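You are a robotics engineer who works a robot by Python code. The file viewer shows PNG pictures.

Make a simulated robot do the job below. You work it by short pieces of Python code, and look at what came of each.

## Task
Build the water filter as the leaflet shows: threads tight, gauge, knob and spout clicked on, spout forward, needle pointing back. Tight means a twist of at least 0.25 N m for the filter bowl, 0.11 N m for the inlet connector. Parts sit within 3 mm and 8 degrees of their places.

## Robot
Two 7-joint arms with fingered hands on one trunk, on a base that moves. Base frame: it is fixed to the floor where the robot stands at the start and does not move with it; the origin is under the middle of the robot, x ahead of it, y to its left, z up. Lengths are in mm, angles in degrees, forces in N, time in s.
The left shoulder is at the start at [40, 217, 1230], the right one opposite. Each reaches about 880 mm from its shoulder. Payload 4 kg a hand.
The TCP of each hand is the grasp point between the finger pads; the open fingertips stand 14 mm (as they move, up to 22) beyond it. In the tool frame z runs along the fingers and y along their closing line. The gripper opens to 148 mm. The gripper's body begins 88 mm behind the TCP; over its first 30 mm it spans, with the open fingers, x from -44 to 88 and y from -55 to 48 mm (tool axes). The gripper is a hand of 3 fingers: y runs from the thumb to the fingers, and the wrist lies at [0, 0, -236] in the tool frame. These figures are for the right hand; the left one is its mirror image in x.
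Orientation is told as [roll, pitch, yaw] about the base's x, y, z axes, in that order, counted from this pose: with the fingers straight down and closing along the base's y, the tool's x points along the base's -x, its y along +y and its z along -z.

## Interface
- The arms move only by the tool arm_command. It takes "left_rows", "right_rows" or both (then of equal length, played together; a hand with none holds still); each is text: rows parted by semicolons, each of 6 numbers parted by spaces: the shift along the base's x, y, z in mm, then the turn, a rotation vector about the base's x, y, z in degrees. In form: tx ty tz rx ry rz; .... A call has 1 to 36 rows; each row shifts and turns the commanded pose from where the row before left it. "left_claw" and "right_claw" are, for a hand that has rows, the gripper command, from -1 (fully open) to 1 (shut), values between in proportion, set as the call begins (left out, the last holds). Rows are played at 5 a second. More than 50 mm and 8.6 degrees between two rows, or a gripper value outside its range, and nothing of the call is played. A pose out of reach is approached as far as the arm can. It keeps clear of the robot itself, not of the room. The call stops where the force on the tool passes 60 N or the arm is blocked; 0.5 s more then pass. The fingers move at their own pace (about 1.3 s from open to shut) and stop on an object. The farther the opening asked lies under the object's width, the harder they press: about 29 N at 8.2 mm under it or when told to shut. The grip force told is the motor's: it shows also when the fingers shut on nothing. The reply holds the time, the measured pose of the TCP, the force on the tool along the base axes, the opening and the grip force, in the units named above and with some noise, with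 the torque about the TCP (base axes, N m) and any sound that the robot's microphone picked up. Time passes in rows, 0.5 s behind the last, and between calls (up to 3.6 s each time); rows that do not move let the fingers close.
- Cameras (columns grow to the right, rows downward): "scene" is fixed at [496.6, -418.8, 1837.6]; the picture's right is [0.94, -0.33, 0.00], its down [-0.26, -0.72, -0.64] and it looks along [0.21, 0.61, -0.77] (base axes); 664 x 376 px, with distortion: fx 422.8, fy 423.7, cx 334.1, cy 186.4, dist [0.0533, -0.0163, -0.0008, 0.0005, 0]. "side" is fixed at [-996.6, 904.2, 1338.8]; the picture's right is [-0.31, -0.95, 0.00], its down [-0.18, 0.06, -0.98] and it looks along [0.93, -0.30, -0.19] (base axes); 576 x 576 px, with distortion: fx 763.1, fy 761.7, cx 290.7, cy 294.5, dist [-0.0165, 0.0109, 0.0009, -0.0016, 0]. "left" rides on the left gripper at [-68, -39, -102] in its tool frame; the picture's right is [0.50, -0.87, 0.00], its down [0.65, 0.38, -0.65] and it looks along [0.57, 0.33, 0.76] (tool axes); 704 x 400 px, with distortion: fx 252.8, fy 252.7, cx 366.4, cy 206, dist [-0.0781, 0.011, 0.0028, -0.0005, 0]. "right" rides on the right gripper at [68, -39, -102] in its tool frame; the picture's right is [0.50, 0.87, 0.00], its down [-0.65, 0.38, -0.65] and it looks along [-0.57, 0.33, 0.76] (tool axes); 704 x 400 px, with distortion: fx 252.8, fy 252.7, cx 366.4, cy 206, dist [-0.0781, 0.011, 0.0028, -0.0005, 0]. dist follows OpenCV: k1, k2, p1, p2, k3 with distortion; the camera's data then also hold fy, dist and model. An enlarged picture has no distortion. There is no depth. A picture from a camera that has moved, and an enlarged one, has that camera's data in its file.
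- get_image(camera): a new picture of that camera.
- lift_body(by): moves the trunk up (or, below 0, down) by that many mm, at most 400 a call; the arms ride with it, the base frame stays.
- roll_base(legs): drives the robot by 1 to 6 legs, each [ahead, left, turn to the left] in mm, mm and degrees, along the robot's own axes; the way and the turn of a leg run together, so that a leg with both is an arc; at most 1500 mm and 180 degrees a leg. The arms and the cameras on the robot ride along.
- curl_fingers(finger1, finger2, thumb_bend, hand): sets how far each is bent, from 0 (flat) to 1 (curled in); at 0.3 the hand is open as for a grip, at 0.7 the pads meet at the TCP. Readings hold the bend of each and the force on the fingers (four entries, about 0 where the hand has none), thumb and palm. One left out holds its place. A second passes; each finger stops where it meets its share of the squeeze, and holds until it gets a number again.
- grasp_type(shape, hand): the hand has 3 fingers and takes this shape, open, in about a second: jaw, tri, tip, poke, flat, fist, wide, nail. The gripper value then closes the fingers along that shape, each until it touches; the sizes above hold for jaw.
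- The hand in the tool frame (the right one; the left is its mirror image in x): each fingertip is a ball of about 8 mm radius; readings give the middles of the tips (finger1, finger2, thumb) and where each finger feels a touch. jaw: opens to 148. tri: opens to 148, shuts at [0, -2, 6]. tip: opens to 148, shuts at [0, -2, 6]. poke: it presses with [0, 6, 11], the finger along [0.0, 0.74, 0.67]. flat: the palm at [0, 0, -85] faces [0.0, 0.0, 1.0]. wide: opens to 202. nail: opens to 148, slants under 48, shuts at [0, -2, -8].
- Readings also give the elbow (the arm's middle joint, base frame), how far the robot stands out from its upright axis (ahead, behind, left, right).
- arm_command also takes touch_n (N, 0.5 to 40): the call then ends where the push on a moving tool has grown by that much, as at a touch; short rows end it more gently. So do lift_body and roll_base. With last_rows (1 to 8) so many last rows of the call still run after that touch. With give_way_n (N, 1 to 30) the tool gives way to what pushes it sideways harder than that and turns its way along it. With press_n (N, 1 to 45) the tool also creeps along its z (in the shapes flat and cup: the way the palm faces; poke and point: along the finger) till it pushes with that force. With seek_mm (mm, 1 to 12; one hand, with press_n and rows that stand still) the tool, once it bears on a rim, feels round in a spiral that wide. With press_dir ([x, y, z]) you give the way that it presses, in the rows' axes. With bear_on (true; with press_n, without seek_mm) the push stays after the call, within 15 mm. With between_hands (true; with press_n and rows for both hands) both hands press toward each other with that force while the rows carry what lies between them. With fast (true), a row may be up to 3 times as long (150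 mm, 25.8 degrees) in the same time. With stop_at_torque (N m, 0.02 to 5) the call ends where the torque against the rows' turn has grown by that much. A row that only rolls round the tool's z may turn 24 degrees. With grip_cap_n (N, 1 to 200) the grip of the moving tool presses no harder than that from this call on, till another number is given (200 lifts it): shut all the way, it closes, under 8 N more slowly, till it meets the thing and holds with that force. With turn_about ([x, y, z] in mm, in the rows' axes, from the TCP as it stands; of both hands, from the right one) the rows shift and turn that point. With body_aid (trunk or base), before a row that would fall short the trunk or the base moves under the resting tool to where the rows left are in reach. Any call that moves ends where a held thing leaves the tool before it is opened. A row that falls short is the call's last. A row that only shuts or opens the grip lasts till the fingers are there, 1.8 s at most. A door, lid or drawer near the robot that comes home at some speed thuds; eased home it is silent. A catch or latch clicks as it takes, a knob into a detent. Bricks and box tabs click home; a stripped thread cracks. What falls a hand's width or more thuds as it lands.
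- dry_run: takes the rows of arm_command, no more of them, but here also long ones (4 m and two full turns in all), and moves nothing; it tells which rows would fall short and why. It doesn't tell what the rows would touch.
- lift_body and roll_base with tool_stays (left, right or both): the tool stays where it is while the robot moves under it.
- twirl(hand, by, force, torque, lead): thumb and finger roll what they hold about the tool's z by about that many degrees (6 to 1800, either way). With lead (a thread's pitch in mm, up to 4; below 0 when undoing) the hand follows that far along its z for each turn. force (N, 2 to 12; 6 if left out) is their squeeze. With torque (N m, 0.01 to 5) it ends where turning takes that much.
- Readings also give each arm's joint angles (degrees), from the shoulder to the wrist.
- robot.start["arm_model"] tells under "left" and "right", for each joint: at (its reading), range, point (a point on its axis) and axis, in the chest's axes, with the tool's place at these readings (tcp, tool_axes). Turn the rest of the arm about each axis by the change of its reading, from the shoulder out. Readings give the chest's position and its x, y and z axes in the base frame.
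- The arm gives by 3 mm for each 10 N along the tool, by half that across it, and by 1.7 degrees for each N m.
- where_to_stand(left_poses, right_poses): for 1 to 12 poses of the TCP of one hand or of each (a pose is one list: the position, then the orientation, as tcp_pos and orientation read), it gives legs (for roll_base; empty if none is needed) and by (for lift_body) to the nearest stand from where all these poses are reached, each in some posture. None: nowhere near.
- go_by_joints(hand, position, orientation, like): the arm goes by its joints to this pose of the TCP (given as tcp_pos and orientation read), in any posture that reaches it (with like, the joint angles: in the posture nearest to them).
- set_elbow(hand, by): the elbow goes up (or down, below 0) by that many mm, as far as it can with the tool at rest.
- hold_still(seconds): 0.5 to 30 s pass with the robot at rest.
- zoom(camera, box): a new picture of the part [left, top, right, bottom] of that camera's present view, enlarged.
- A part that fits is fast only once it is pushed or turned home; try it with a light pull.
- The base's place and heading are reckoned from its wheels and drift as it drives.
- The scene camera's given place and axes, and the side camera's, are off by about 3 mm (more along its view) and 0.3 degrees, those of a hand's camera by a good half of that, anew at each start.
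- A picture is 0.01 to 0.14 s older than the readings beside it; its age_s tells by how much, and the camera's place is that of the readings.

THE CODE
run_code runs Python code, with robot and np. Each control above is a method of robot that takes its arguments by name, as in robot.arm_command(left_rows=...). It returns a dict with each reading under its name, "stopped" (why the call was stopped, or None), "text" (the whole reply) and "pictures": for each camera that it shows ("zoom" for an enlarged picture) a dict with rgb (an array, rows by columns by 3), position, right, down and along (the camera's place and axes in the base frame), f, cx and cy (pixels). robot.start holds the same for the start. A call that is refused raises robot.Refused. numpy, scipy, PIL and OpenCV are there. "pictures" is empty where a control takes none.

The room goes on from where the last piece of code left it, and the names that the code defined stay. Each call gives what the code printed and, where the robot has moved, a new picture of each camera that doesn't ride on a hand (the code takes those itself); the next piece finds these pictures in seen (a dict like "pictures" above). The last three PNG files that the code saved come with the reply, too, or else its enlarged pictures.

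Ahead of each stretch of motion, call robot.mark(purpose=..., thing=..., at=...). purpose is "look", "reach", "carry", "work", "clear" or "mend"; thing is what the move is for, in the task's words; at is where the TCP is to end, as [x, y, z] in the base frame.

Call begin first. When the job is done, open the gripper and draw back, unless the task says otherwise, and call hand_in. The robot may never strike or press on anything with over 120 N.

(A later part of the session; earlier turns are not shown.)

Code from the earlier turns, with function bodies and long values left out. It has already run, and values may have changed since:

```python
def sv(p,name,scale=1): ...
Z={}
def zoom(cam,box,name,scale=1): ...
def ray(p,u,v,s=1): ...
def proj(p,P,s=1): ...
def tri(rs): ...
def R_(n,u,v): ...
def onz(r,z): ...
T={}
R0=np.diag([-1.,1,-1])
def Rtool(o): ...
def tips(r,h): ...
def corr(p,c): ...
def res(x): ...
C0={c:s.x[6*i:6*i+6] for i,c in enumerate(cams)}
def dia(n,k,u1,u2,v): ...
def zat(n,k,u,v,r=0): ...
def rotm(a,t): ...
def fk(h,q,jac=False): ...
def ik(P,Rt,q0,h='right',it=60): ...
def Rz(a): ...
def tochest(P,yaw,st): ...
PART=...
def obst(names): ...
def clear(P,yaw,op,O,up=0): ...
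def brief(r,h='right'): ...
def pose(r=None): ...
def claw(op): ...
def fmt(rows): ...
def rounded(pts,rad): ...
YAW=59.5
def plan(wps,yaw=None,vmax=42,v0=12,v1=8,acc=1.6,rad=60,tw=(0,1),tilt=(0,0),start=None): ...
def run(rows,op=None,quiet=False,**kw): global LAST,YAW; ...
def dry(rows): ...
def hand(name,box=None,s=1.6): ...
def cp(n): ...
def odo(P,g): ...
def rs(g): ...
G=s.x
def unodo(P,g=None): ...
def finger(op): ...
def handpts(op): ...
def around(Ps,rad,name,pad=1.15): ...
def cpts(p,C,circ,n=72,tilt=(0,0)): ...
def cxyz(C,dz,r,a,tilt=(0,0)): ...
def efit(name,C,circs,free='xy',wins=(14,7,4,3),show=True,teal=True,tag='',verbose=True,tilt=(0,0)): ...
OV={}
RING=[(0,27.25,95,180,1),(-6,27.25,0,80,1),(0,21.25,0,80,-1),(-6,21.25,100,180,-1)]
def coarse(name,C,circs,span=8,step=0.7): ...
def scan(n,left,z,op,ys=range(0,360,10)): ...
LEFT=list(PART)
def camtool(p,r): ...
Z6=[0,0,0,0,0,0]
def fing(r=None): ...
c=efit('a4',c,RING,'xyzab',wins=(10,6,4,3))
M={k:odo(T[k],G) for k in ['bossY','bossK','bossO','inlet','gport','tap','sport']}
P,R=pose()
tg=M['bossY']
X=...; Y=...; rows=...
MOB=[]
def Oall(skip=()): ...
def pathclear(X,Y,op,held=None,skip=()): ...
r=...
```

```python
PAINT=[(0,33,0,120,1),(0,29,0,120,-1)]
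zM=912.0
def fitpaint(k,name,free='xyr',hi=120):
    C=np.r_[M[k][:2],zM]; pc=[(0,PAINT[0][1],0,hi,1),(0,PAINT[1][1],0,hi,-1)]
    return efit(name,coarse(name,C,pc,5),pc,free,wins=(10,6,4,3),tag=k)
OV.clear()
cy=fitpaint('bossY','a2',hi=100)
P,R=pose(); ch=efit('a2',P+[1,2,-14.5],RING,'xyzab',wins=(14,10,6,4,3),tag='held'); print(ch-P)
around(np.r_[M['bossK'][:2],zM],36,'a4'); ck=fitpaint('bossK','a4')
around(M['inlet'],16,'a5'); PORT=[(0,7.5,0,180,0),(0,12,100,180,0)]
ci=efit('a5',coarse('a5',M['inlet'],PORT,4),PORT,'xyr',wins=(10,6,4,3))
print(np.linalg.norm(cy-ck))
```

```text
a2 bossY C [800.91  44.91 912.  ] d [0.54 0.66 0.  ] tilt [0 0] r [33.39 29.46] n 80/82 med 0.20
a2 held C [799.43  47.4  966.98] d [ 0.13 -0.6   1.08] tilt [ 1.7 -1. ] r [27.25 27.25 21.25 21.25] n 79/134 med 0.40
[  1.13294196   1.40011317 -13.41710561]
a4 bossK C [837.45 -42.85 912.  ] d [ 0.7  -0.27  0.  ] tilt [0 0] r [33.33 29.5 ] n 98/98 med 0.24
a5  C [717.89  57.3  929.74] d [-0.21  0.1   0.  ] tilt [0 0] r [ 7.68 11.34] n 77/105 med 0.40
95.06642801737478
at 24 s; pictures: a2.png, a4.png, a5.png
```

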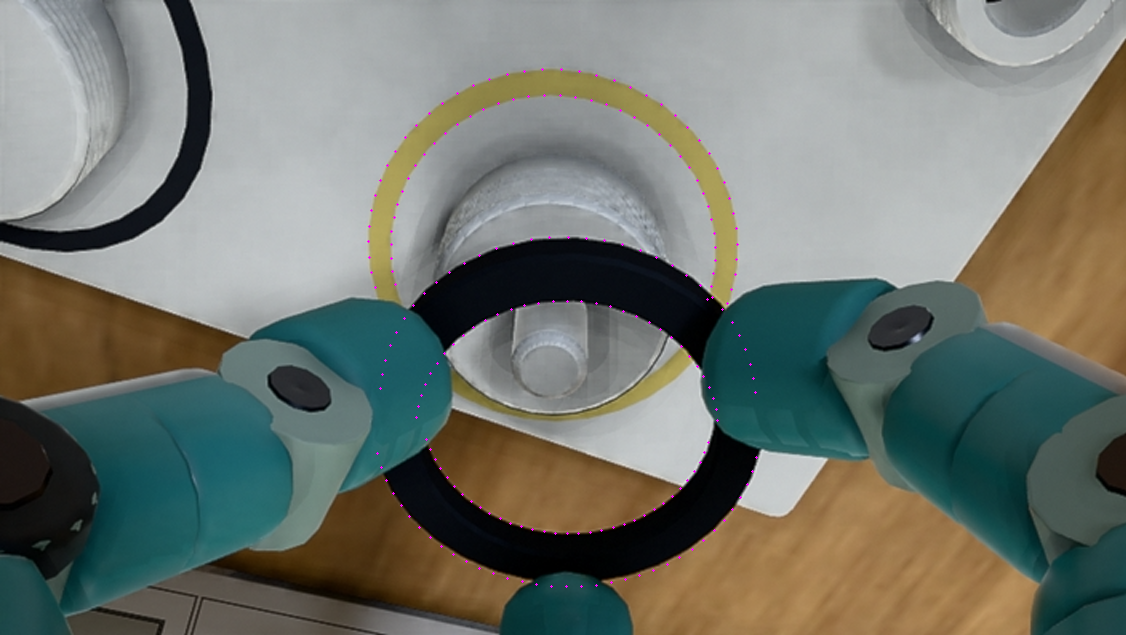

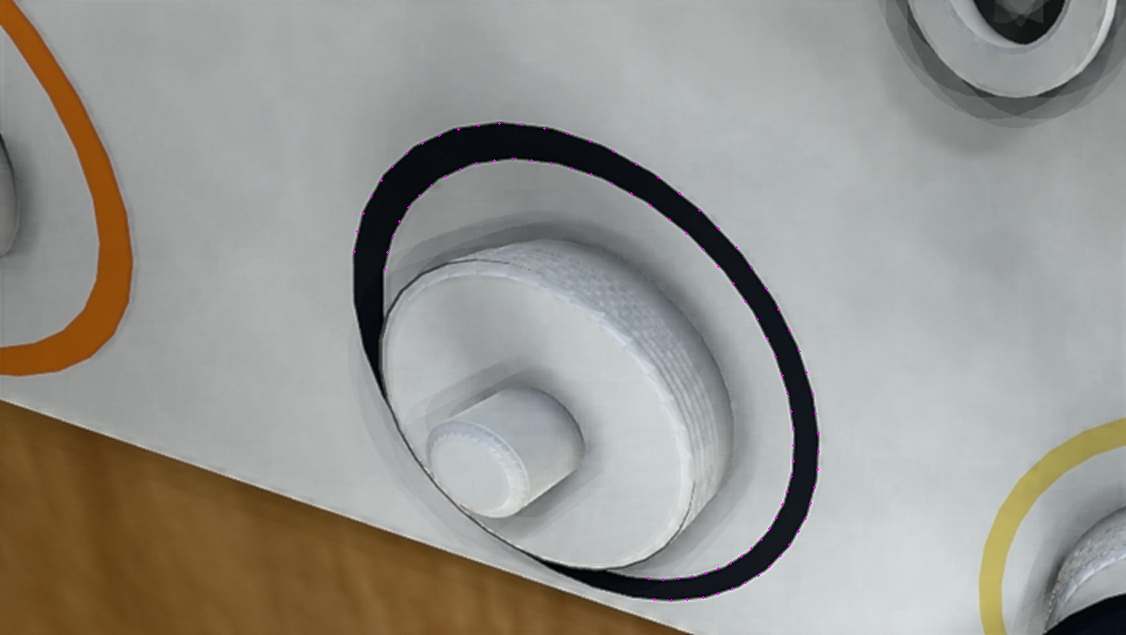

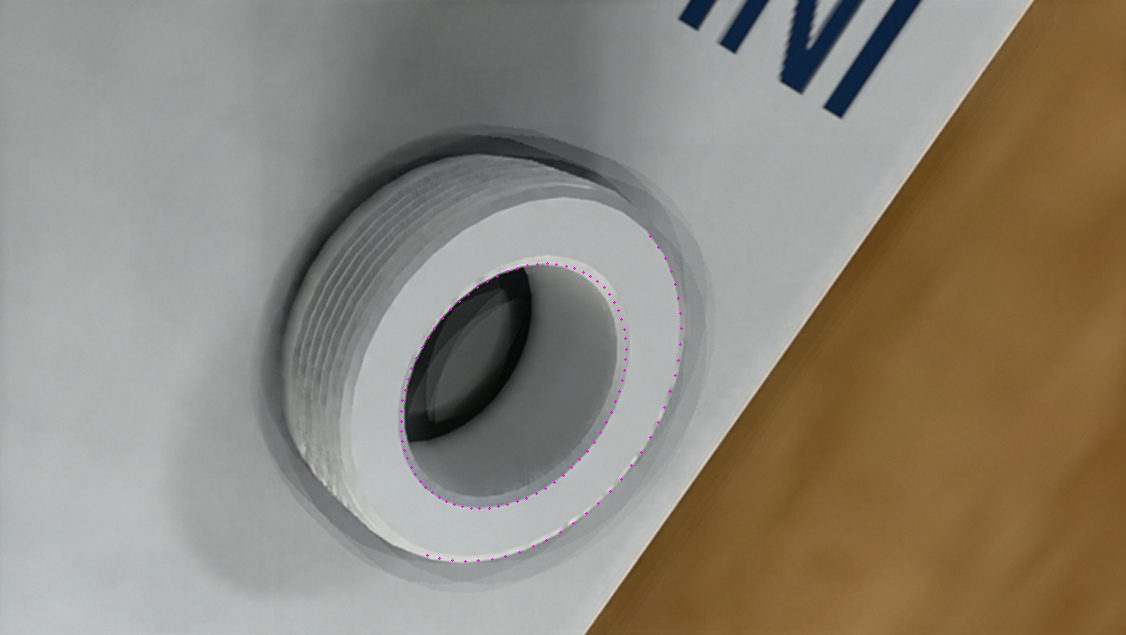

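```python
PAINT=[(0,33.4,0,120,1),(0,29.45,0,120,-1)]
d=cy-ch; P,R=pose(); tg=np.r_[P[:2]+d[:2],953]
rows,X,Y=plan([[tg[0],tg[1],966],tg],v0=7,v1=3,rad=8,yaw=YAW); r=run(rows)
M['bossY'][:2]=cy[:2]; M['bossK'][:2]=ck[:2]; M['inlet'][:2]=ci[:2]
P,R=pose(); around([cy,P-[0,0,14]],35,'a2'); cy2=fitpaint('bossY','a2','xy',hi=90); ch=efit('a2',P+[1,1.4,-13.5],RING,'xyzab',wins=(10,6,4,3),tag='held'); print(ch-P,cy2-ch)
```

```text
t 25.5 stop None tcp [798.8, 43.9, 954.0] [-0.1, 0.0, 15.1] F [0.5, -0.3, 0.4] M [0.03, 0.0, 0.0] w 41.7 g 6.2 q [117.9, 124.1, -121.0, 99.4, -138.4, 103.1, 82.4]
  > right_touch: [[23.9, 12.8, 13.7], [-23.6, 14.0, 13.3], [-1.2, -28.2, 13.4]]
  > right joints allow a turn about the tool's z of: [110.0, -270.0]
a2 bossY C [799.83  43.85 912.  ] d [ 0.42 -0.26  0.  ] tilt [0 0] r [33.4  29.45] n 56/74 med 0.26
a2 held C [799.34  44.04 939.38] d [-0.46 -1.26 -1.12] tilt [ 1.4 -0.4] r [27.25 27.25 21.25 21.25] n 78/134 med 0.45
[  0.54288399   0.13967188 -14.6180202 ] [  0.48238857  -0.18740944 -27.3819798 ]
at 26 s; pictures: scene, side, a2.png
```

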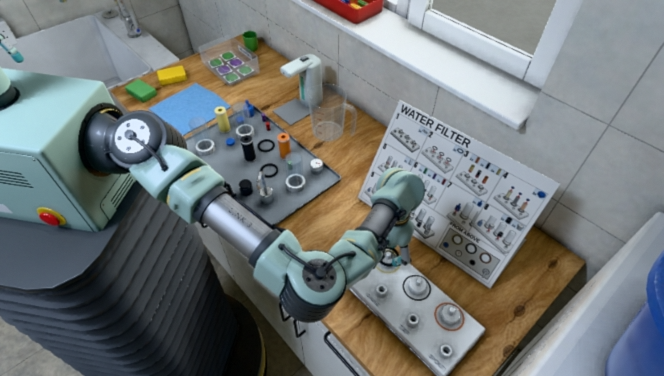

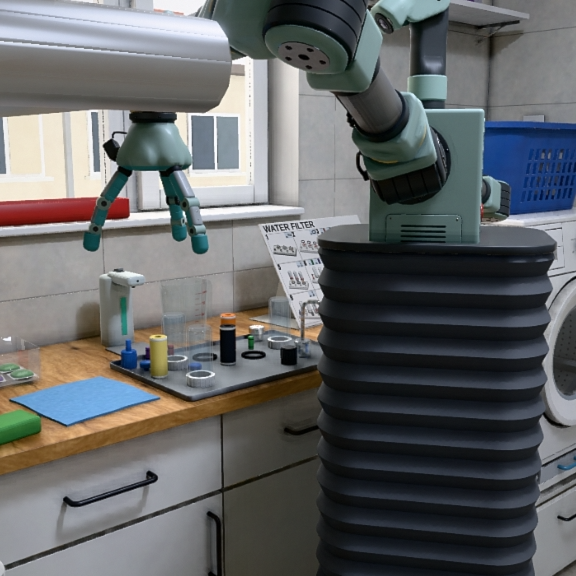

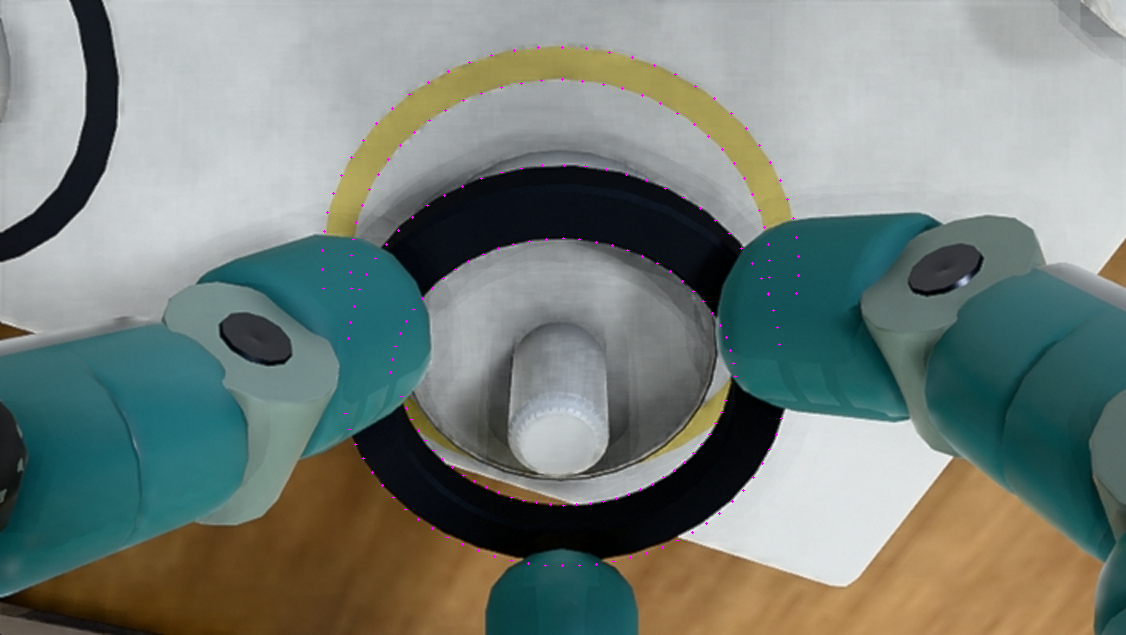

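```python
PC=lambda hi:[(0,33.4,0,hi,1),(0,29.45,0,hi,-1)]
cy3=efit('a2',cy2,PC(80),'xyz',wins=(4,3),show=False); print(cy3-ch)
d=(cy2+cy3)/2-ch
r=run([[d[0],d[1],-1.5,0,0,0]]+[[0,0,-2.5,0,0,0]]*5,touch_n=2.5); fing()
P,R=pose(); around([cy,P-[0,0,14]],35,'a2'); ch=efit('a2',P+[1,1,-14],RING,'xyzab',wins=(10,6,4,3),tag='held'); print(ch-P)
```

```text
a2  C [799.99  44.01 911.22] d [ 0.17  0.16 -0.78] tilt [0 0] r [33.4  29.45] n 57/66 med 0.23
[  0.64742609  -0.02974714 -28.15789906]
t 27.3 stop None tcp [798.0, 44.0, 941.4] [0.0, 0.0, 15.1] F [0.2, 0.6, 0.7] M [0.0, 0.0, -0.01] w 41.7 g 5.7 q [119.4, 124.3, -123.7, 98.1, -138.4, 100.8, 82.8]
  > right_touch: [[24.5, 12.8, 14.0], [-23.8, 14.0, 13.7], [-0.6, -27.7, 14.1]]
  > right joints allow a turn about the tool's z of: [110.0, -270.0]
   tips [[25.3, 14.7, 5.0], [-25.2, 14.1, 6.2], [0.0, -25.8, 5.8]] ff [3.4, 3.9, 0.0, 0.0, 2.9, 0.0]
a2 held C [800.35  42.76 926.83] d [ 1.35 -2.24 -0.57] tilt [0.2 1. ] r [27.25 27.25 21.25 21.25] n 56/134 med 0.28
[  2.34553831  -1.23670147 -14.57365336]
at 27 s; pictures: scene, side, a2.png
```

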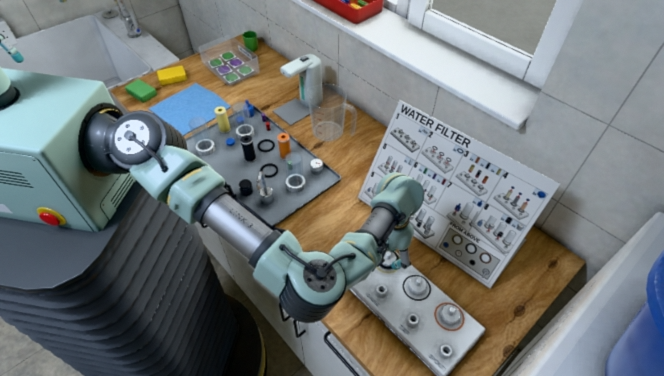

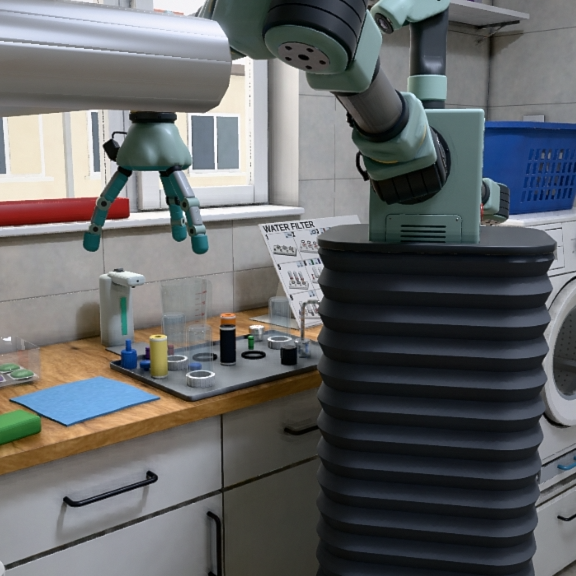

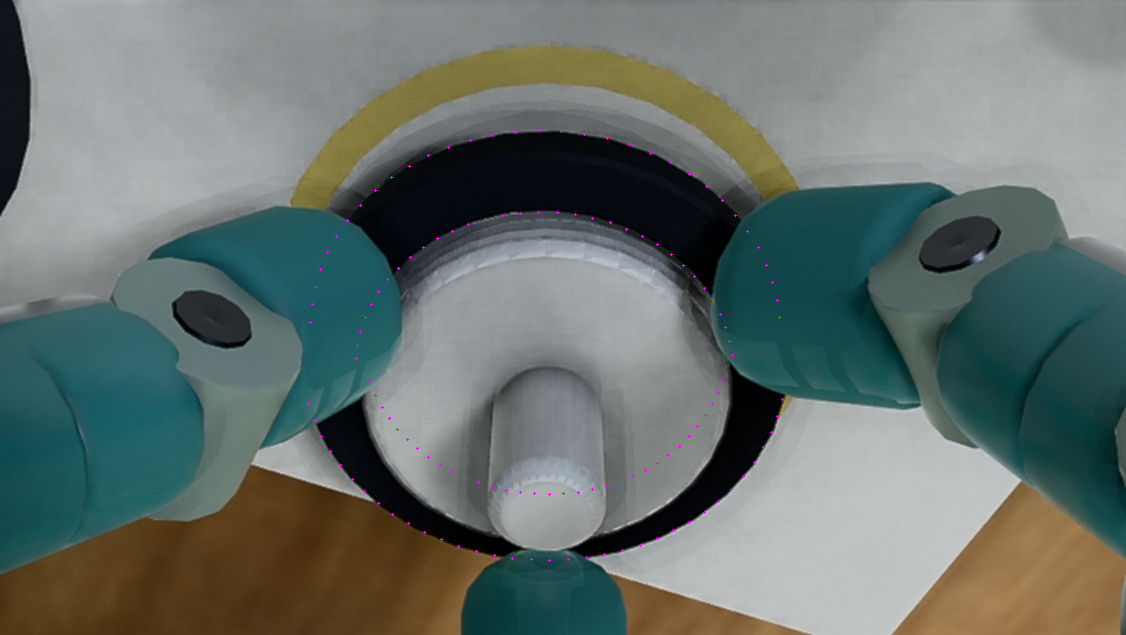

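```python
robot.mark(purpose='clear',thing='first seal ring',at=[799,44,950])
r=run([[0,0,-1,0,0,0],[0,0,0,0,0,0],[0,0,4,0,0,0]],op=64); fing()
P,R=pose(); around([cy,cy+[0,0,18]],35,'a2'); cy3=efit('a2',coarse('a2',cy2,PC(100),3),PC(100),'xyz',wins=(8,6,4,3)); ch=efit('a2',cy3+[0,0,6],RING[1:2]+[(0,27.25,95,125,1),(0,21.25,0,60,-1)],'xyz',wins=(10,6,4,3),tag='ring'); print(ch-cy3)
```

```text
t 28.3 stop None tcp [797.9, 43.4, 943.5] [-0.1, 0.0, 15.0] F [-0.1, -0.2, -0.4] M [0.0, -0.02, 0.03] w 63.4 g 0.1 q [119.0, 124.4, -123.2, 98.5, -138.3, 101.1, 82.9]
  > right joints allow a turn about the tool's z of: [110.0, -270.0]
   tips [[33.6, 19.7, 6.0], [-33.7, 20.4, 6.6], [-0.3, -39.5, 5.4]] ff [0.1, 0.1, 0.0, 0.0, 0.1, 0.0]
a2  C [800.58  45.89 912.8 ] d [-0.45  0.14  0.8 ] tilt [0 0] r [33.4  29.45] n 71/82 med 0.24
a2 ring C [800.55  46.83 918.12] d [-0.03  0.93 -0.68] tilt [0 0] r [27.25 27.25 21.25] n 53/72 med 0.27
[-0.02696946  0.93422008  5.31738738]
at 28 s; pictures: scene, side, a2.png
```

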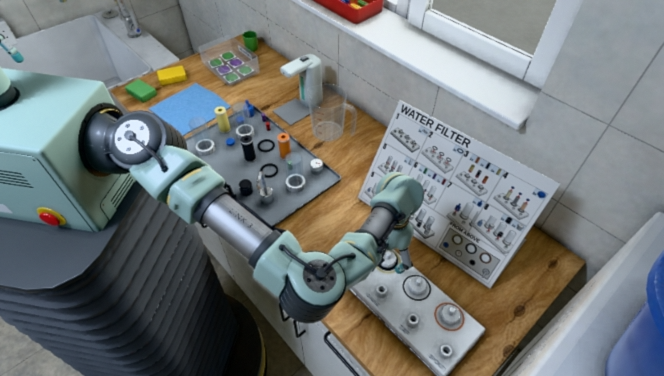

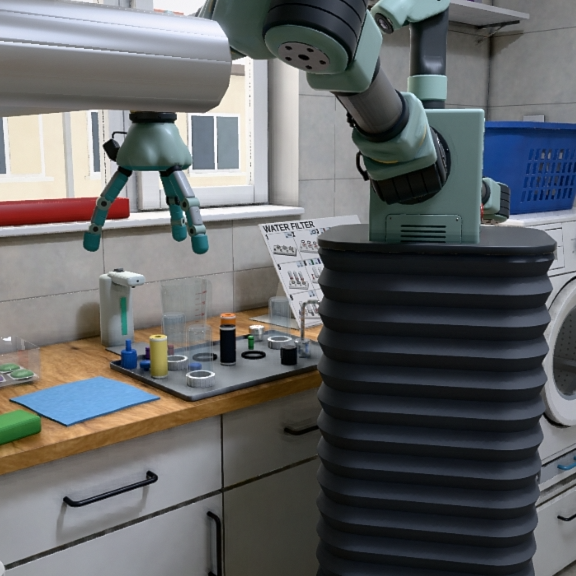

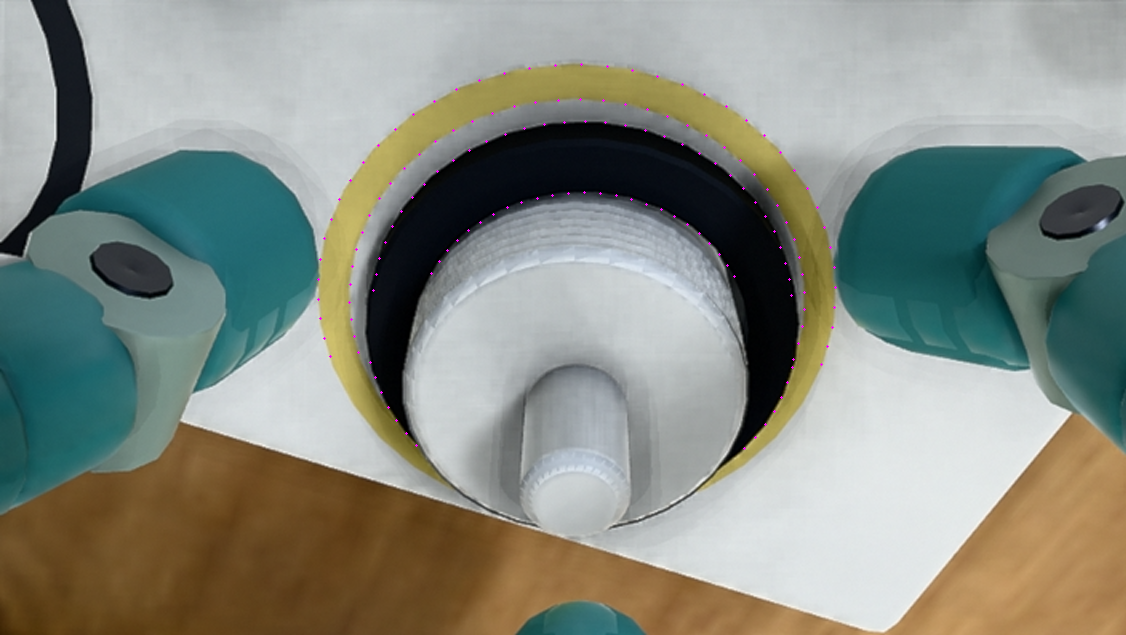

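```python
C0['right']=C0['right']+[0,-1.2,0,0,0,0]
sh=np.array([798.9,43.8,0])-M['bossY']*[1,1,0]
M['bossY']+=sh; M['bossK']+=sh; M['inlet']+=sh
for k in ['bossO','gport','tap','sport']: M[k]=odo(T[k],G)+[1.3,-1.2,0]
print({k:v.round(1) for k,v in M.items()})
scan('ring2',LEFT,899,64,range(20,330,6))
scan('ring3',[k for k in LEFT if k!='ring2'],899,64,range(0,260,6))
```

```text
{'bossY': array([798.9,  43.8, 930.8]), 'bossK': array([835.4, -44. , 930.4]), 'bossO': array([ 871.3, -130.3,  931.3]), 'inlet': array([715.9,  56.2, 929.7]), 'gport': array([750.8, -27.3, 930.1]), 'tap': array([ 787.1, -114.6,  930.3]), 'sport': array([ 821.5, -197.4,  930.8])}
ring2   20:-4orgg 26:1orgg 32:3bow3 38:2spoe 44:0spoe 50:3spoe 56:8spoe 62:4gren 68:0gren 74:-3bow3 80:-10bow3 86:-12bow3 92:-12bow3 98:-12bow3 104:-12bow3 110:-12bow3 116:-10orgg 122:-12orgg 128:-12orgg 134:-8orgg 140:-4orgg 146:1orgg 152:3bow3 158:3bow3 164:4bow3 170:6bow3 176:9gren 182:4gren 188:0gren 194:-3gren 200:-5gren 206:-6blkk 212:-7blkk 218:-6blkk 224:-2blkk 230:-6orgg 236:-10orgg 242:-12orgg 248:-12orgg 254:-8orgg 260:-4orgg 266:1orgg 272:3bow3 278:3bow3 284:4bow3 290:6bow3 296:9gren 302:4gren 308:0gren 314:-3gren 320:-5gren 326:-6blkk
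ring3   0:7bow2 6:11orgg 12:5orgg 18:0orgg 24:-4orgg 30:-7orgg 36:-8orgg 42:-7orgg 48:-9blkk 54:-15blkk 60:-18blkk 66:-18blkk 72:-14blkk 78:-9blkk 84:-4bow2 90:-6bow2 96:-6bow2 102:-5bow2 108:-1bow2 114:2bow2 120:7bow2 126:11orgg 132:5orgg 138:0orgg 144:-4orgg 150:-7orgg 156:-8orgg 162:-7orgg 168:-9blkk 174:-15blkk 180:-18blkk 186:-18blkk 192:-14blkk 198:-9blkk 204:-4bow2 210:-6bow2 216:-6bow2 222:-5bow2 228:-1bow2 234:2bow2 240:6bow2 246:-2bow2 252:-9bow2 258:-12bow2
at 28 s; pictures: none, as the robot has not moved
```

```python
CM=np.array([67.9,-38.6,-101.6])
def best(name):
    """TCP place as the mean of the reading and the hand picture's pose"""
    p=Z[name]; P,R=pose(p['rd']); P2=p['position']-R.as_matrix()@R0@CM; return (P+P2)/2,P2
def route(tg,yaw,zs,op,held=None,via=None,skip=(),vmax=44,tw=(0.15,0.85),rad=(70,110,70),v0=10,v1=8,minc=4,ztop=None):
    P,R=pose(); w=[[P[0],P[1],zs]]+([list(via)] if via is not None else [])+[[tg[0],tg[1],ztop or zs],list(tg)]
    rr=list(rad) if via is not None else [rad[0],rad[-1]]
    rows,X,Y=plan(w,yaw=yaw,vmax=vmax,v0=v0,v1=v1,acc=1.5,rad=rr,tw=tw); ok=pathclear(X,Y,op,held,skip)>minc
    t=robot.dry_run(right_rows=fmt(rows))['text'].split('\n')[0] if len(rows)<=36 else 'too many rows'
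    if not t.startswith('every'): print(t); ok=False
    return rows if ok else None
tg=odo(np.r_[PART['ring2'][0],889.6],G)
robot.mark(purpose='reach',thing='second seal ring',at=[600,461,899])
rows=route([tg[0],tg[1],985],56,1060,64,via=[700,250,1060],rad=(70,110,50))
if rows:
    r=run(rows,op=64); hand('a1'); around(tg,32,'a2'); c=efit('a2',coarse('a2',tg,RING,5),RING,'xy',wins=(6,4,3)); print(best('a2'))
```

```text
clear: hand (np.float64(10.9), 'bossY', 0) held (999, '', 0) rows 19
t 32.7 stop None tcp [600.0, 463.3, 984.9] [0.2, 0.1, 55.9] F [0.2, -0.1, -0.4] M [-0.05, 0.0, 0.02] w 63.6 g 0.0 q [95.3, 54.9, -118.4, 122.1, -123.6, 80.2, 139.4]
  > right joints allow a turn about the tool's z of: [40.0, -320.0]
a2  C [601.4  461.47 889.14] d [-0.31 -0.23  0.  ] tilt [0 0] r [27.25 27.25 21.25 21.25] n 116/134 med 0.48
(array([600.30572038, 462.45896734, 985.15850243]), array([600.61144075, 461.61793468, 985.41700487]))
at 33 s; pictures: scene, side, a1.png, a2.png
```

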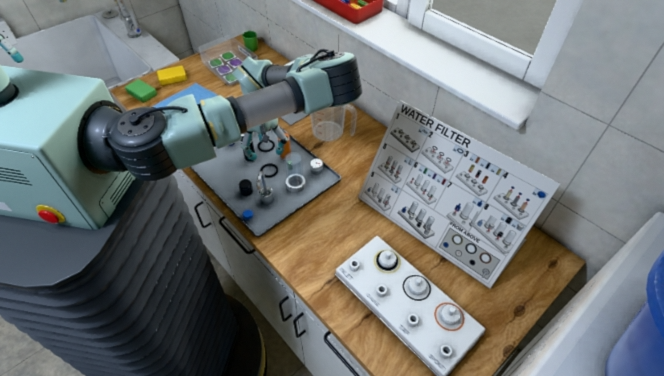

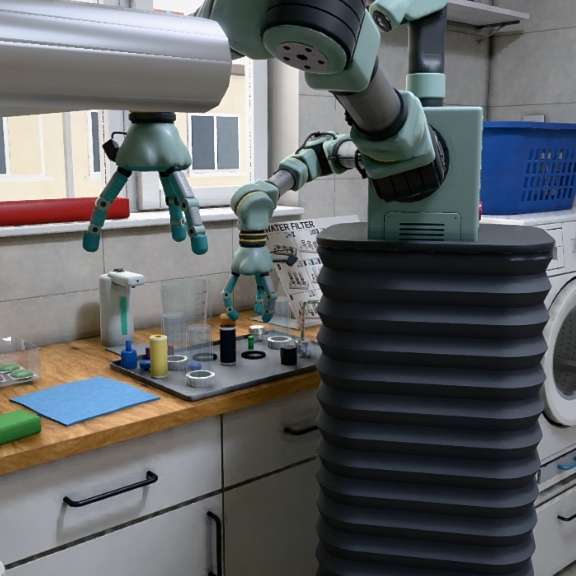

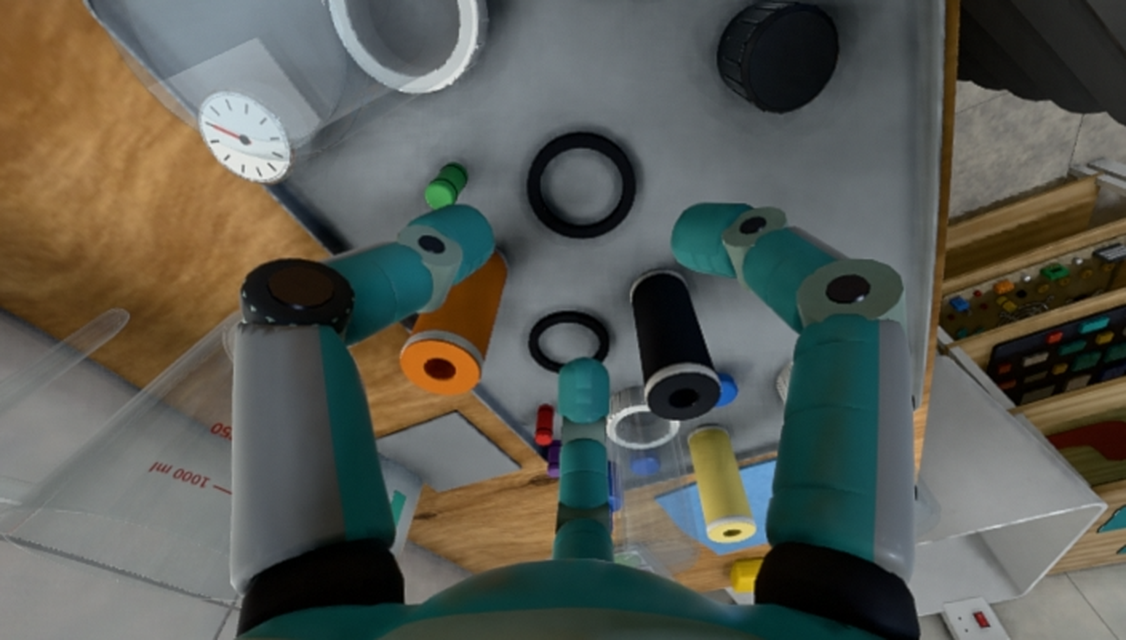

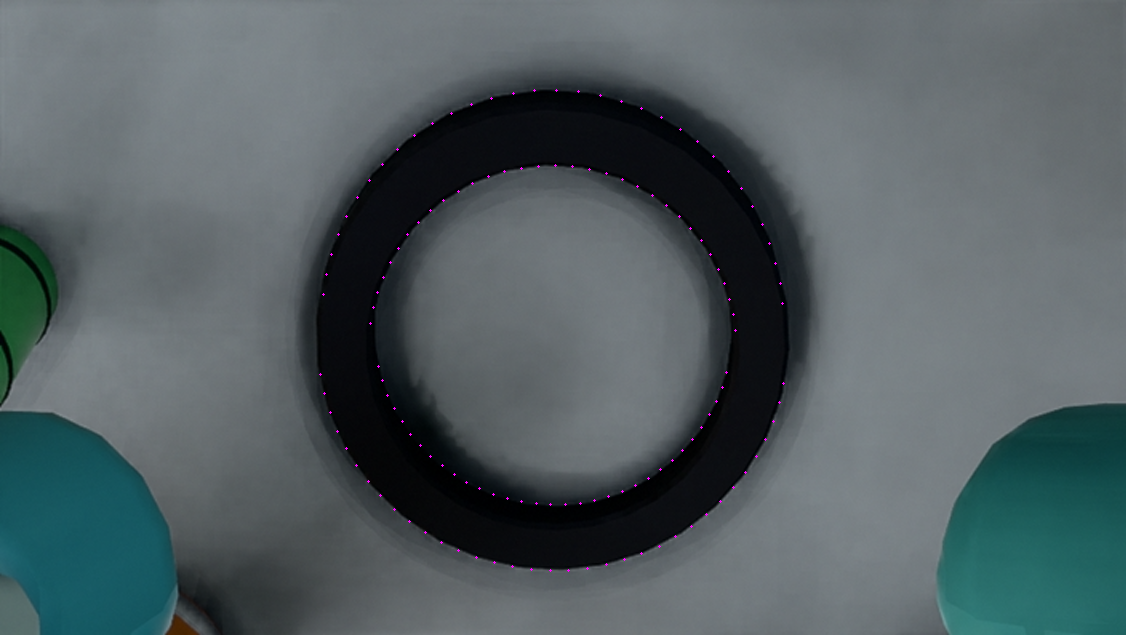

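```python
def down_to(c,name,z,v0=12,v1=5,yaw=None,op=None,zc=None,**kw):
    """go from the picture's own pose to over c, and down to z"""
    P2=best(name)[1]; P,R=pose(); zc=zc or (P2[2]+z)/2
    rows,X,Y=plan([[c[0],c[1],zc],[c[0],c[1],z]],yaw=yaw,v0=v0,v1=v1,rad=15,start=(P2,R),tw=(0,0.6)); return run(rows,op=op,**kw)
def grip_ring(c):
    r=down_to(c,'a2',904.5)
    around(c,34,'a2'); c=efit('a2',coarse('a2',c,RING,5),RING,'xy',wins=(6,4,3)); d=c-best('a2')[1]; print('off',d.round(1))
    if np.linalg.norm(d[:2])>2.5: return False
    r=run([[d[0],d[1],-2.5,0,0,0]]+[[0,0,-1.5,0,0,0]]*6,touch_n=2.5); fing()
    r=run([Z6]*3,op=0,grip_cap_n=6,press_n=3); fing(); return True
if grip_ring(c):
    robot.mark(purpose='carry',thing='second seal ring',at=[835,-44,942])
    r=run([[0,0,3,0,0,0],[0,0,6,0,0,0],[0,0,8,0,0,0],[0,0,8,0,0,0]]); fing()
    P,R=pose(); around(P-[0,0,11],34,'a2'); ch=efit('a2',P-[0,0,14],RING,'xyzab',wins=(14,10,6,4,3),tag='held'); print(ch-best('a2')[1])
```

```text
t 35.5 stop None tcp [599.9, 462.1, 903.8] [-0.3, 0.0, 56.0] F [0.9, 1.0, -0.2] M [0.04, 0.04, 0.0] w 63.6 g 0.1 q [85.2, 51.6, -120.7, 115.7, -129.8, 71.9, 144.0]
  > right joints allow a turn about the tool's z of: [60.0, -330.0]
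a2  C [601.38 463.54 889.14] d [0.09 0.07 0.  ] tilt [0 0] r [27.25 27.25 21.25 21.25] n 89/134 med 0.49
off [ -0.1   1.6 -15.9]
t 37.0 stop stopped in row 5 (right hand): the force on the tool changed by as much as was asked; the commanded pose now lies on the row's line, as far along as the tool got tcp [601.8, 463.3, 899.0] [-0.3, 0.1, 55.9] F [-0.5, -1.3, 0.0] M [0.03, 0.01, -0.01] w 63.8 g 0.0 q [84.4, 51.1, -120.5, 114.9, -129.8, 71.5, 144.0]
  > right_touch: [-, [-32.8, 23.3, 15.0], -]
  > right joints allow a turn about the tool's z of: [60.0, -330.0]
  > stopped in row 5 (right hand): the force on the tool changed by as much as was asked; the commanded pose now lies on the row's line, as far along as the tool got
   tips [[33.6, 19.7, 6.0], [-33.7, 20.4, 6.6], [-0.3, -39.5, 5.4]] ff [0.1, 0.6, 0.0, 0.0, 0.0, 0.0]
t 38.7 stop None tcp [602.3, 463.2, 899.2] [-0.3, 0.1, 55.8] F [0.2, 0.1, 4.2] M [-0.01, -0.05, -0.05] w 47.7 g 5.4 q [84.5, 51.1, -120.4, 114.8, -129.9, 71.6, 144.0]
  > right_mean force: [0.9, -0.15, 3.07]
  > right_touch: [[24.2, 12.9, 10.2], [-23.0, 13.6, 10.5], [-0.4, -27.1, 10.3]]
  > right joints allow a turn about the tool's z of: [60.0, -330.0]
   tips [[28.4, 16.0, 6.4], [-26.7, 15.2, 5.3], [0.4, -31.4, 6.4]] ff [4.0, 3.4, 0.0, 0.0, 4.7, 0.1]
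t 40.0 stop None tcp [601.9, 463.0, 923.4] [-0.3, 0.2, 55.8] F [0.8, 0.2, 0.3] M [0.01, -0.02, -0.03] w 42.4 g 6.1 q [87.4, 52.4, -119.8, 117.2, -128.4, 74.4, 142.5]
  > right_touch: [[25.6, 8.0, 14.0], [-20.1, 16.4, 13.7], [-4.5, -28.5, 12.9]]
  > right joints allow a turn about the tool's z of: [70.0, -320.0]
   tips [[25.2, 12.8, 4.8], [-22.8, 14.6, 5.2], [0.2, -27.2, 4.9]] ff [3.5, 3.1, 0.0, 0.0, 2.7, 0.0]
a2 held C [602.21 462.57 908.76] d [ 0.31 -0.43 -0.64] tilt [ 1.8 -0. ] r [27.25 27.25 21.25 21.25] n 80/134 med 0.30
[  0.93296066  -0.89341221 -14.70158563]
at 40 s; pictures: scene, side, a2.png
```

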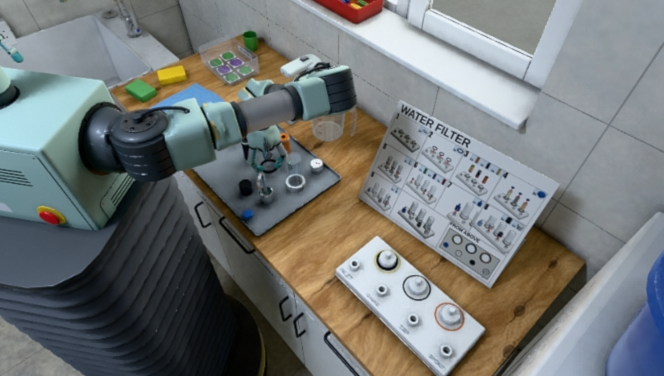

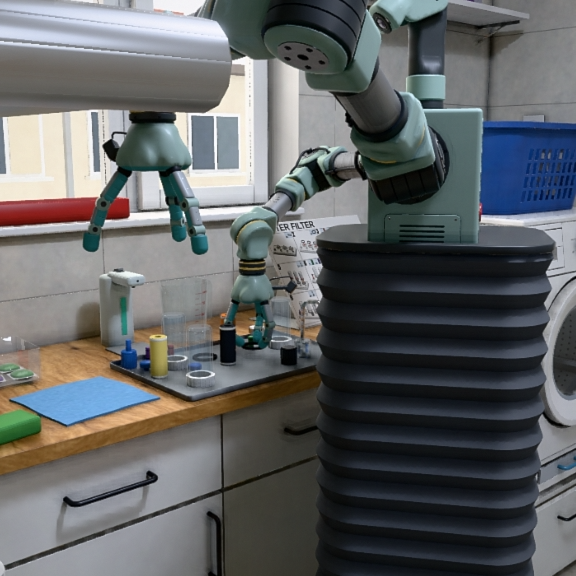

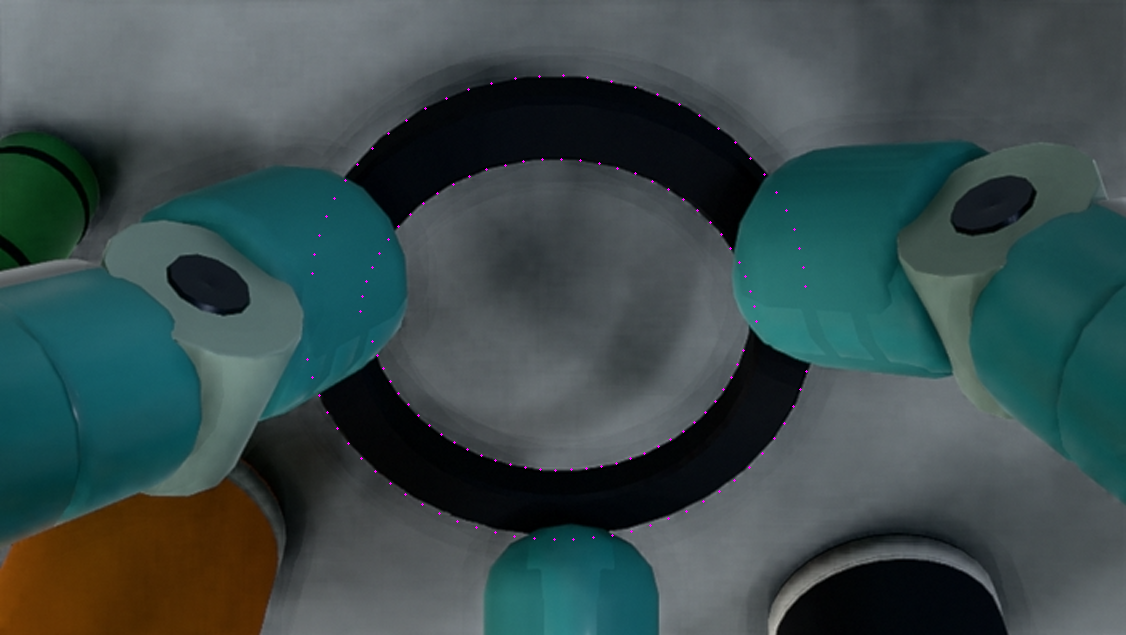

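```python
LEFT.remove('ring2')
def hold_off(ch,name):
    P2=best(name)[1]; return (ch-P2)@Rz(YAW)   # in the hand's yaw frame
def ring_hover(k,off,yaw,via):
    o=Rz(yaw)@off; tg=np.r_[M[k][:2]-o[:2],955]
    rows=route(tg,yaw,1062,42,(27.3,21),via=via,skip=(k,k+'pin'),vmax=40,rad=(60,110,55),ztop=1040,v1=5)
    if rows is None: return None
    r=run(rows); fing(); P,R=pose(); C=np.r_[M[k][:2],zM]
    around([C,P-[0,0,14]],35,'a2'); hi=60 if k=='bossK' else 80
    ch=efit('a2',best('a2')[1]+o,RING,'xyzab',wins=(8,6,4,3),tag='held')
    cy=efit('a2',coarse('a2',C,PC(hi),4),PC(hi),'xyz',wins=(8,6,4,3),tag=k); print('target-held',(cy-ch).round(2)); return cy-ch
d=ring_hover('bossK',hold_off(ch,'a2'),10,[700,230,1062])
```

```text
clear: hand (np.float64(16.1), 'bowl3', 2) held (np.float64(28.0), 'org', 3) rows 24
t 45.9 stop None tcp [836.3, -41.6, 953.8] [0.2, 0.1, 10.3] F [0.4, -0.3, 0.6] M [0.0, -0.03, 0.03] w 42.5 g 5.9 q [116.2, 124.0, -116.5, 80.8, -134.3, 100.5, 69.1]
  > right_touch: [[26.5, 8.5, 14.7], [-20.6, 16.1, 13.2], [-5.3, -29.1, 13.5]]
  > right joints allow a turn about the tool's z of: [120.0, -250.0]
   tips [[24.3, 13.4, 4.9], [-22.8, 14.6, 5.2], [0.2, -27.2, 4.9]] ff [3.2, 3.0, 0.1, 0.0, 2.5, 0.0]
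a2 held C [836.04 -45.56 937.91] d [ 0.56  0.2  -0.4 ] tilt [ 2.2 -1.5] r [27.25 27.25 21.25 21.25] n 77/134 med 0.40
a2 bossK C [836.37 -44.72 909.9 ] d [ 0.72  0.44 -2.1 ] tilt [0 0] r [33.4  29.45] n 50/50 med 0.26
target-held [  0.33   0.84 -28.01]
at 46 s; pictures: scene, side, a2.png
```

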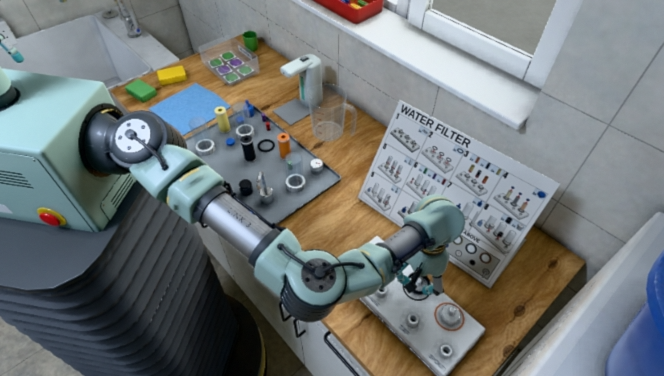

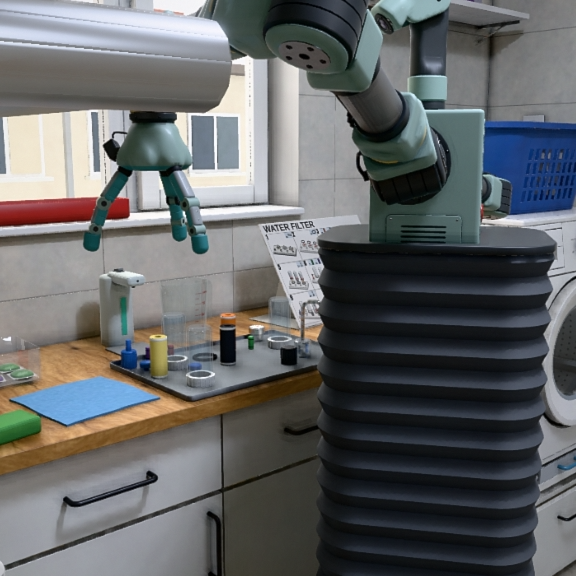

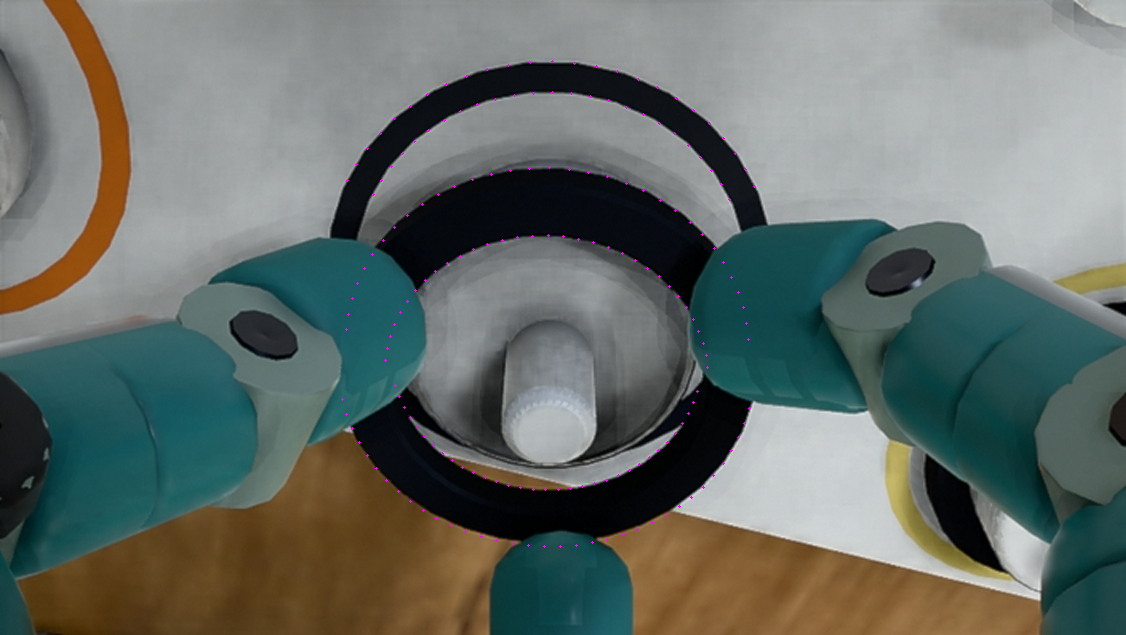

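```python
def ring_set(k,d):
    r=run([[d[0],d[1],-1.5,0,0,0]]+[[0,0,-2.5,0,0,0]]*5,touch_n=2.5); fing()
    if r['right_tcp_pos'][2]>945.5:
        around([np.r_[M[k][:2],zM],pose()[0]-[0,0,14]],35,'a2'); return False
    robot.mark(purpose='clear',thing='seal ring',at=[float(M[k][0]),float(M[k][1]),945])
    r=run([[0,0,-1,0,0,0],Z6,[0,0,4,0,0,0]],op=64); C=np.r_[M[k][:2],zM]
    around([C,C+[0,0,18]],35,'a2'); cy=efit('a2',coarse('a2',C,PC(100),3),PC(100),'xyz',wins=(6,4,3)); ch=efit('a2',cy+[0,0,5.5],RING[1:2]+[(0,27.25,95,125,1),(0,21.25,0,60,-1)],'xyz',wins=(8,6,4,3),tag='ring'); print('ring over paint',(ch-cy).round(1)); return True
ring_set('bossK',[0.1,0.6])
```

```text
t 47.6 stop None tcp [835.0, -40.6, 941.3] [0.2, 0.0, 10.3] F [0.2, -0.2, 1.3] M [0.0, -0.02, 0.03] w 42.2 g 6.2 q [117.8, 124.1, -119.0, 80.0, -134.1, 98.7, 69.8]
  > right_touch: [[25.8, 7.6, 13.3], [-21.0, 15.5, 13.0], [-3.8, -28.5, 14.2]]
  > right joints allow a turn about the tool's z of: [120.0, -250.0]
   tips [[24.3, 13.4, 4.9], [-22.8, 14.6, 5.2], [0.2, -27.2, 4.9]] ff [3.3, 3.1, 0.0, 0.0, 3.0, 0.1]
t 48.7 stop None tcp [834.6, -40.1, 943.4] [0.2, 0.1, 10.3] F [0.5, -0.4, 0.0] M [0.02, 0.03, -0.03] w 63.4 g 0.1 q [117.3, 124.0, -118.4, 80.4, -134.0, 99.0, 69.9]
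  > right joints allow a turn about the tool's z of: [120.0, -250.0]
a2  C [835.62 -45.13 912.22] d [-0.33 -0.27  0.22] tilt [0 0] r [33.4  29.45] n 74/82 med 0.27
a2 ring C [835.12 -45.31 917.44] d [-0.5  -0.18 -0.28] tilt [0 0] r [27.25 27.25 21.25] n 57/72 med 0.48
ring over paint [-0.5 -0.2  5.2]
at 49 s; pictures: scene, side, a2.png
```

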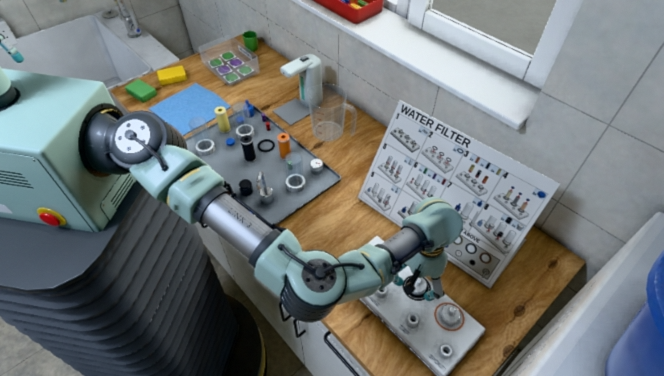

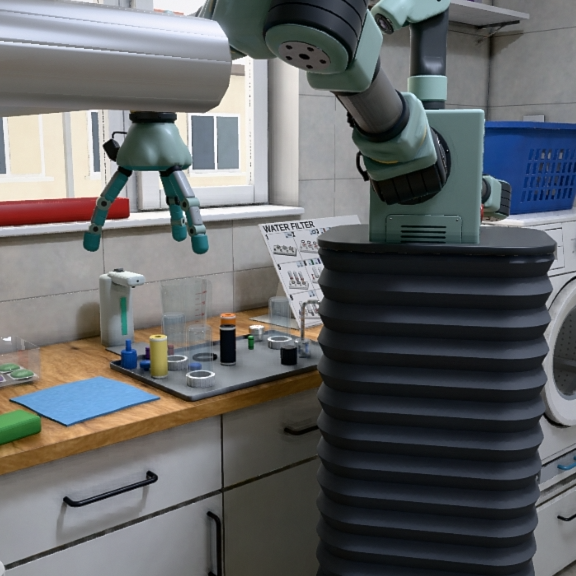

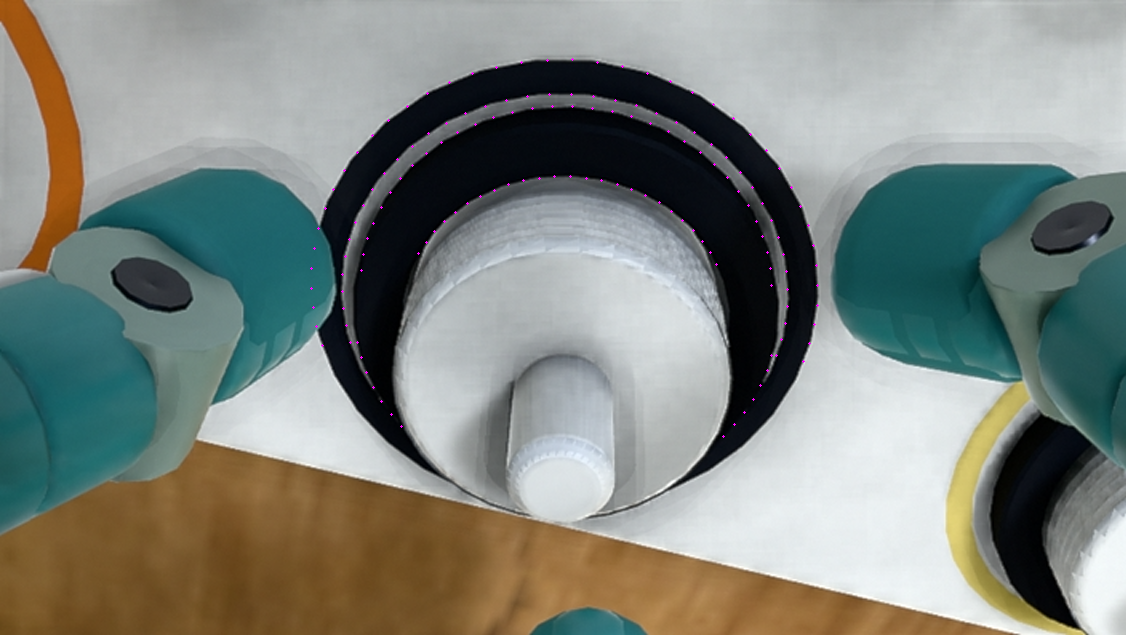

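```python
tg=odo(np.r_[PART['ring3'][0],889.6],G)
robot.mark(purpose='reach',thing='third seal ring',at=[616,568,899])
rows=route([tg[0],tg[1],990],124,1055,64,via=[725,250,1055],rad=(70,110,45),tw=(0.08,0.88))
if rows:
    r=run(rows,op=64); hand('a1'); around(tg,32,'a2'); c=efit('a2',coarse('a2',tg,RING,5),RING,'xy',wins=(6,4,3)); print(best('a2'),tg)
    zoom('side',[130,270,270,410],'a3',1.7)
```

```text
clear: hand (np.float64(8.0), 'bossK', 0) held (999, '', 0) rows 26
t 55.3 stop None tcp [615.4, 565.1, 990.6] [0.1, 0.0, 123.7] F [0.3, -0.3, 0.8] M [-0.02, 0.02, -0.04] w 63.5 g 0.1 q [91.6, 42.8, -109.4, 101.4, -117.3, 85.0, 60.0]
  > right joints allow a turn about the tool's z of: [140.0, -230.0]
a2  C [618.11 569.25 889.14] d [-0.29 -0.29  0.  ] tilt [0 0] r [27.25 27.25 21.25 21.25] n 112/134 med 0.49
(array([615.8825783 , 565.28716731, 991.08376221]), array([616.36515661, 565.47433462, 991.56752442])) [616.4055032  567.53935795 889.13681122]
at 55 s; pictures: scene, side, a1.png, a2.png, a3.png
```

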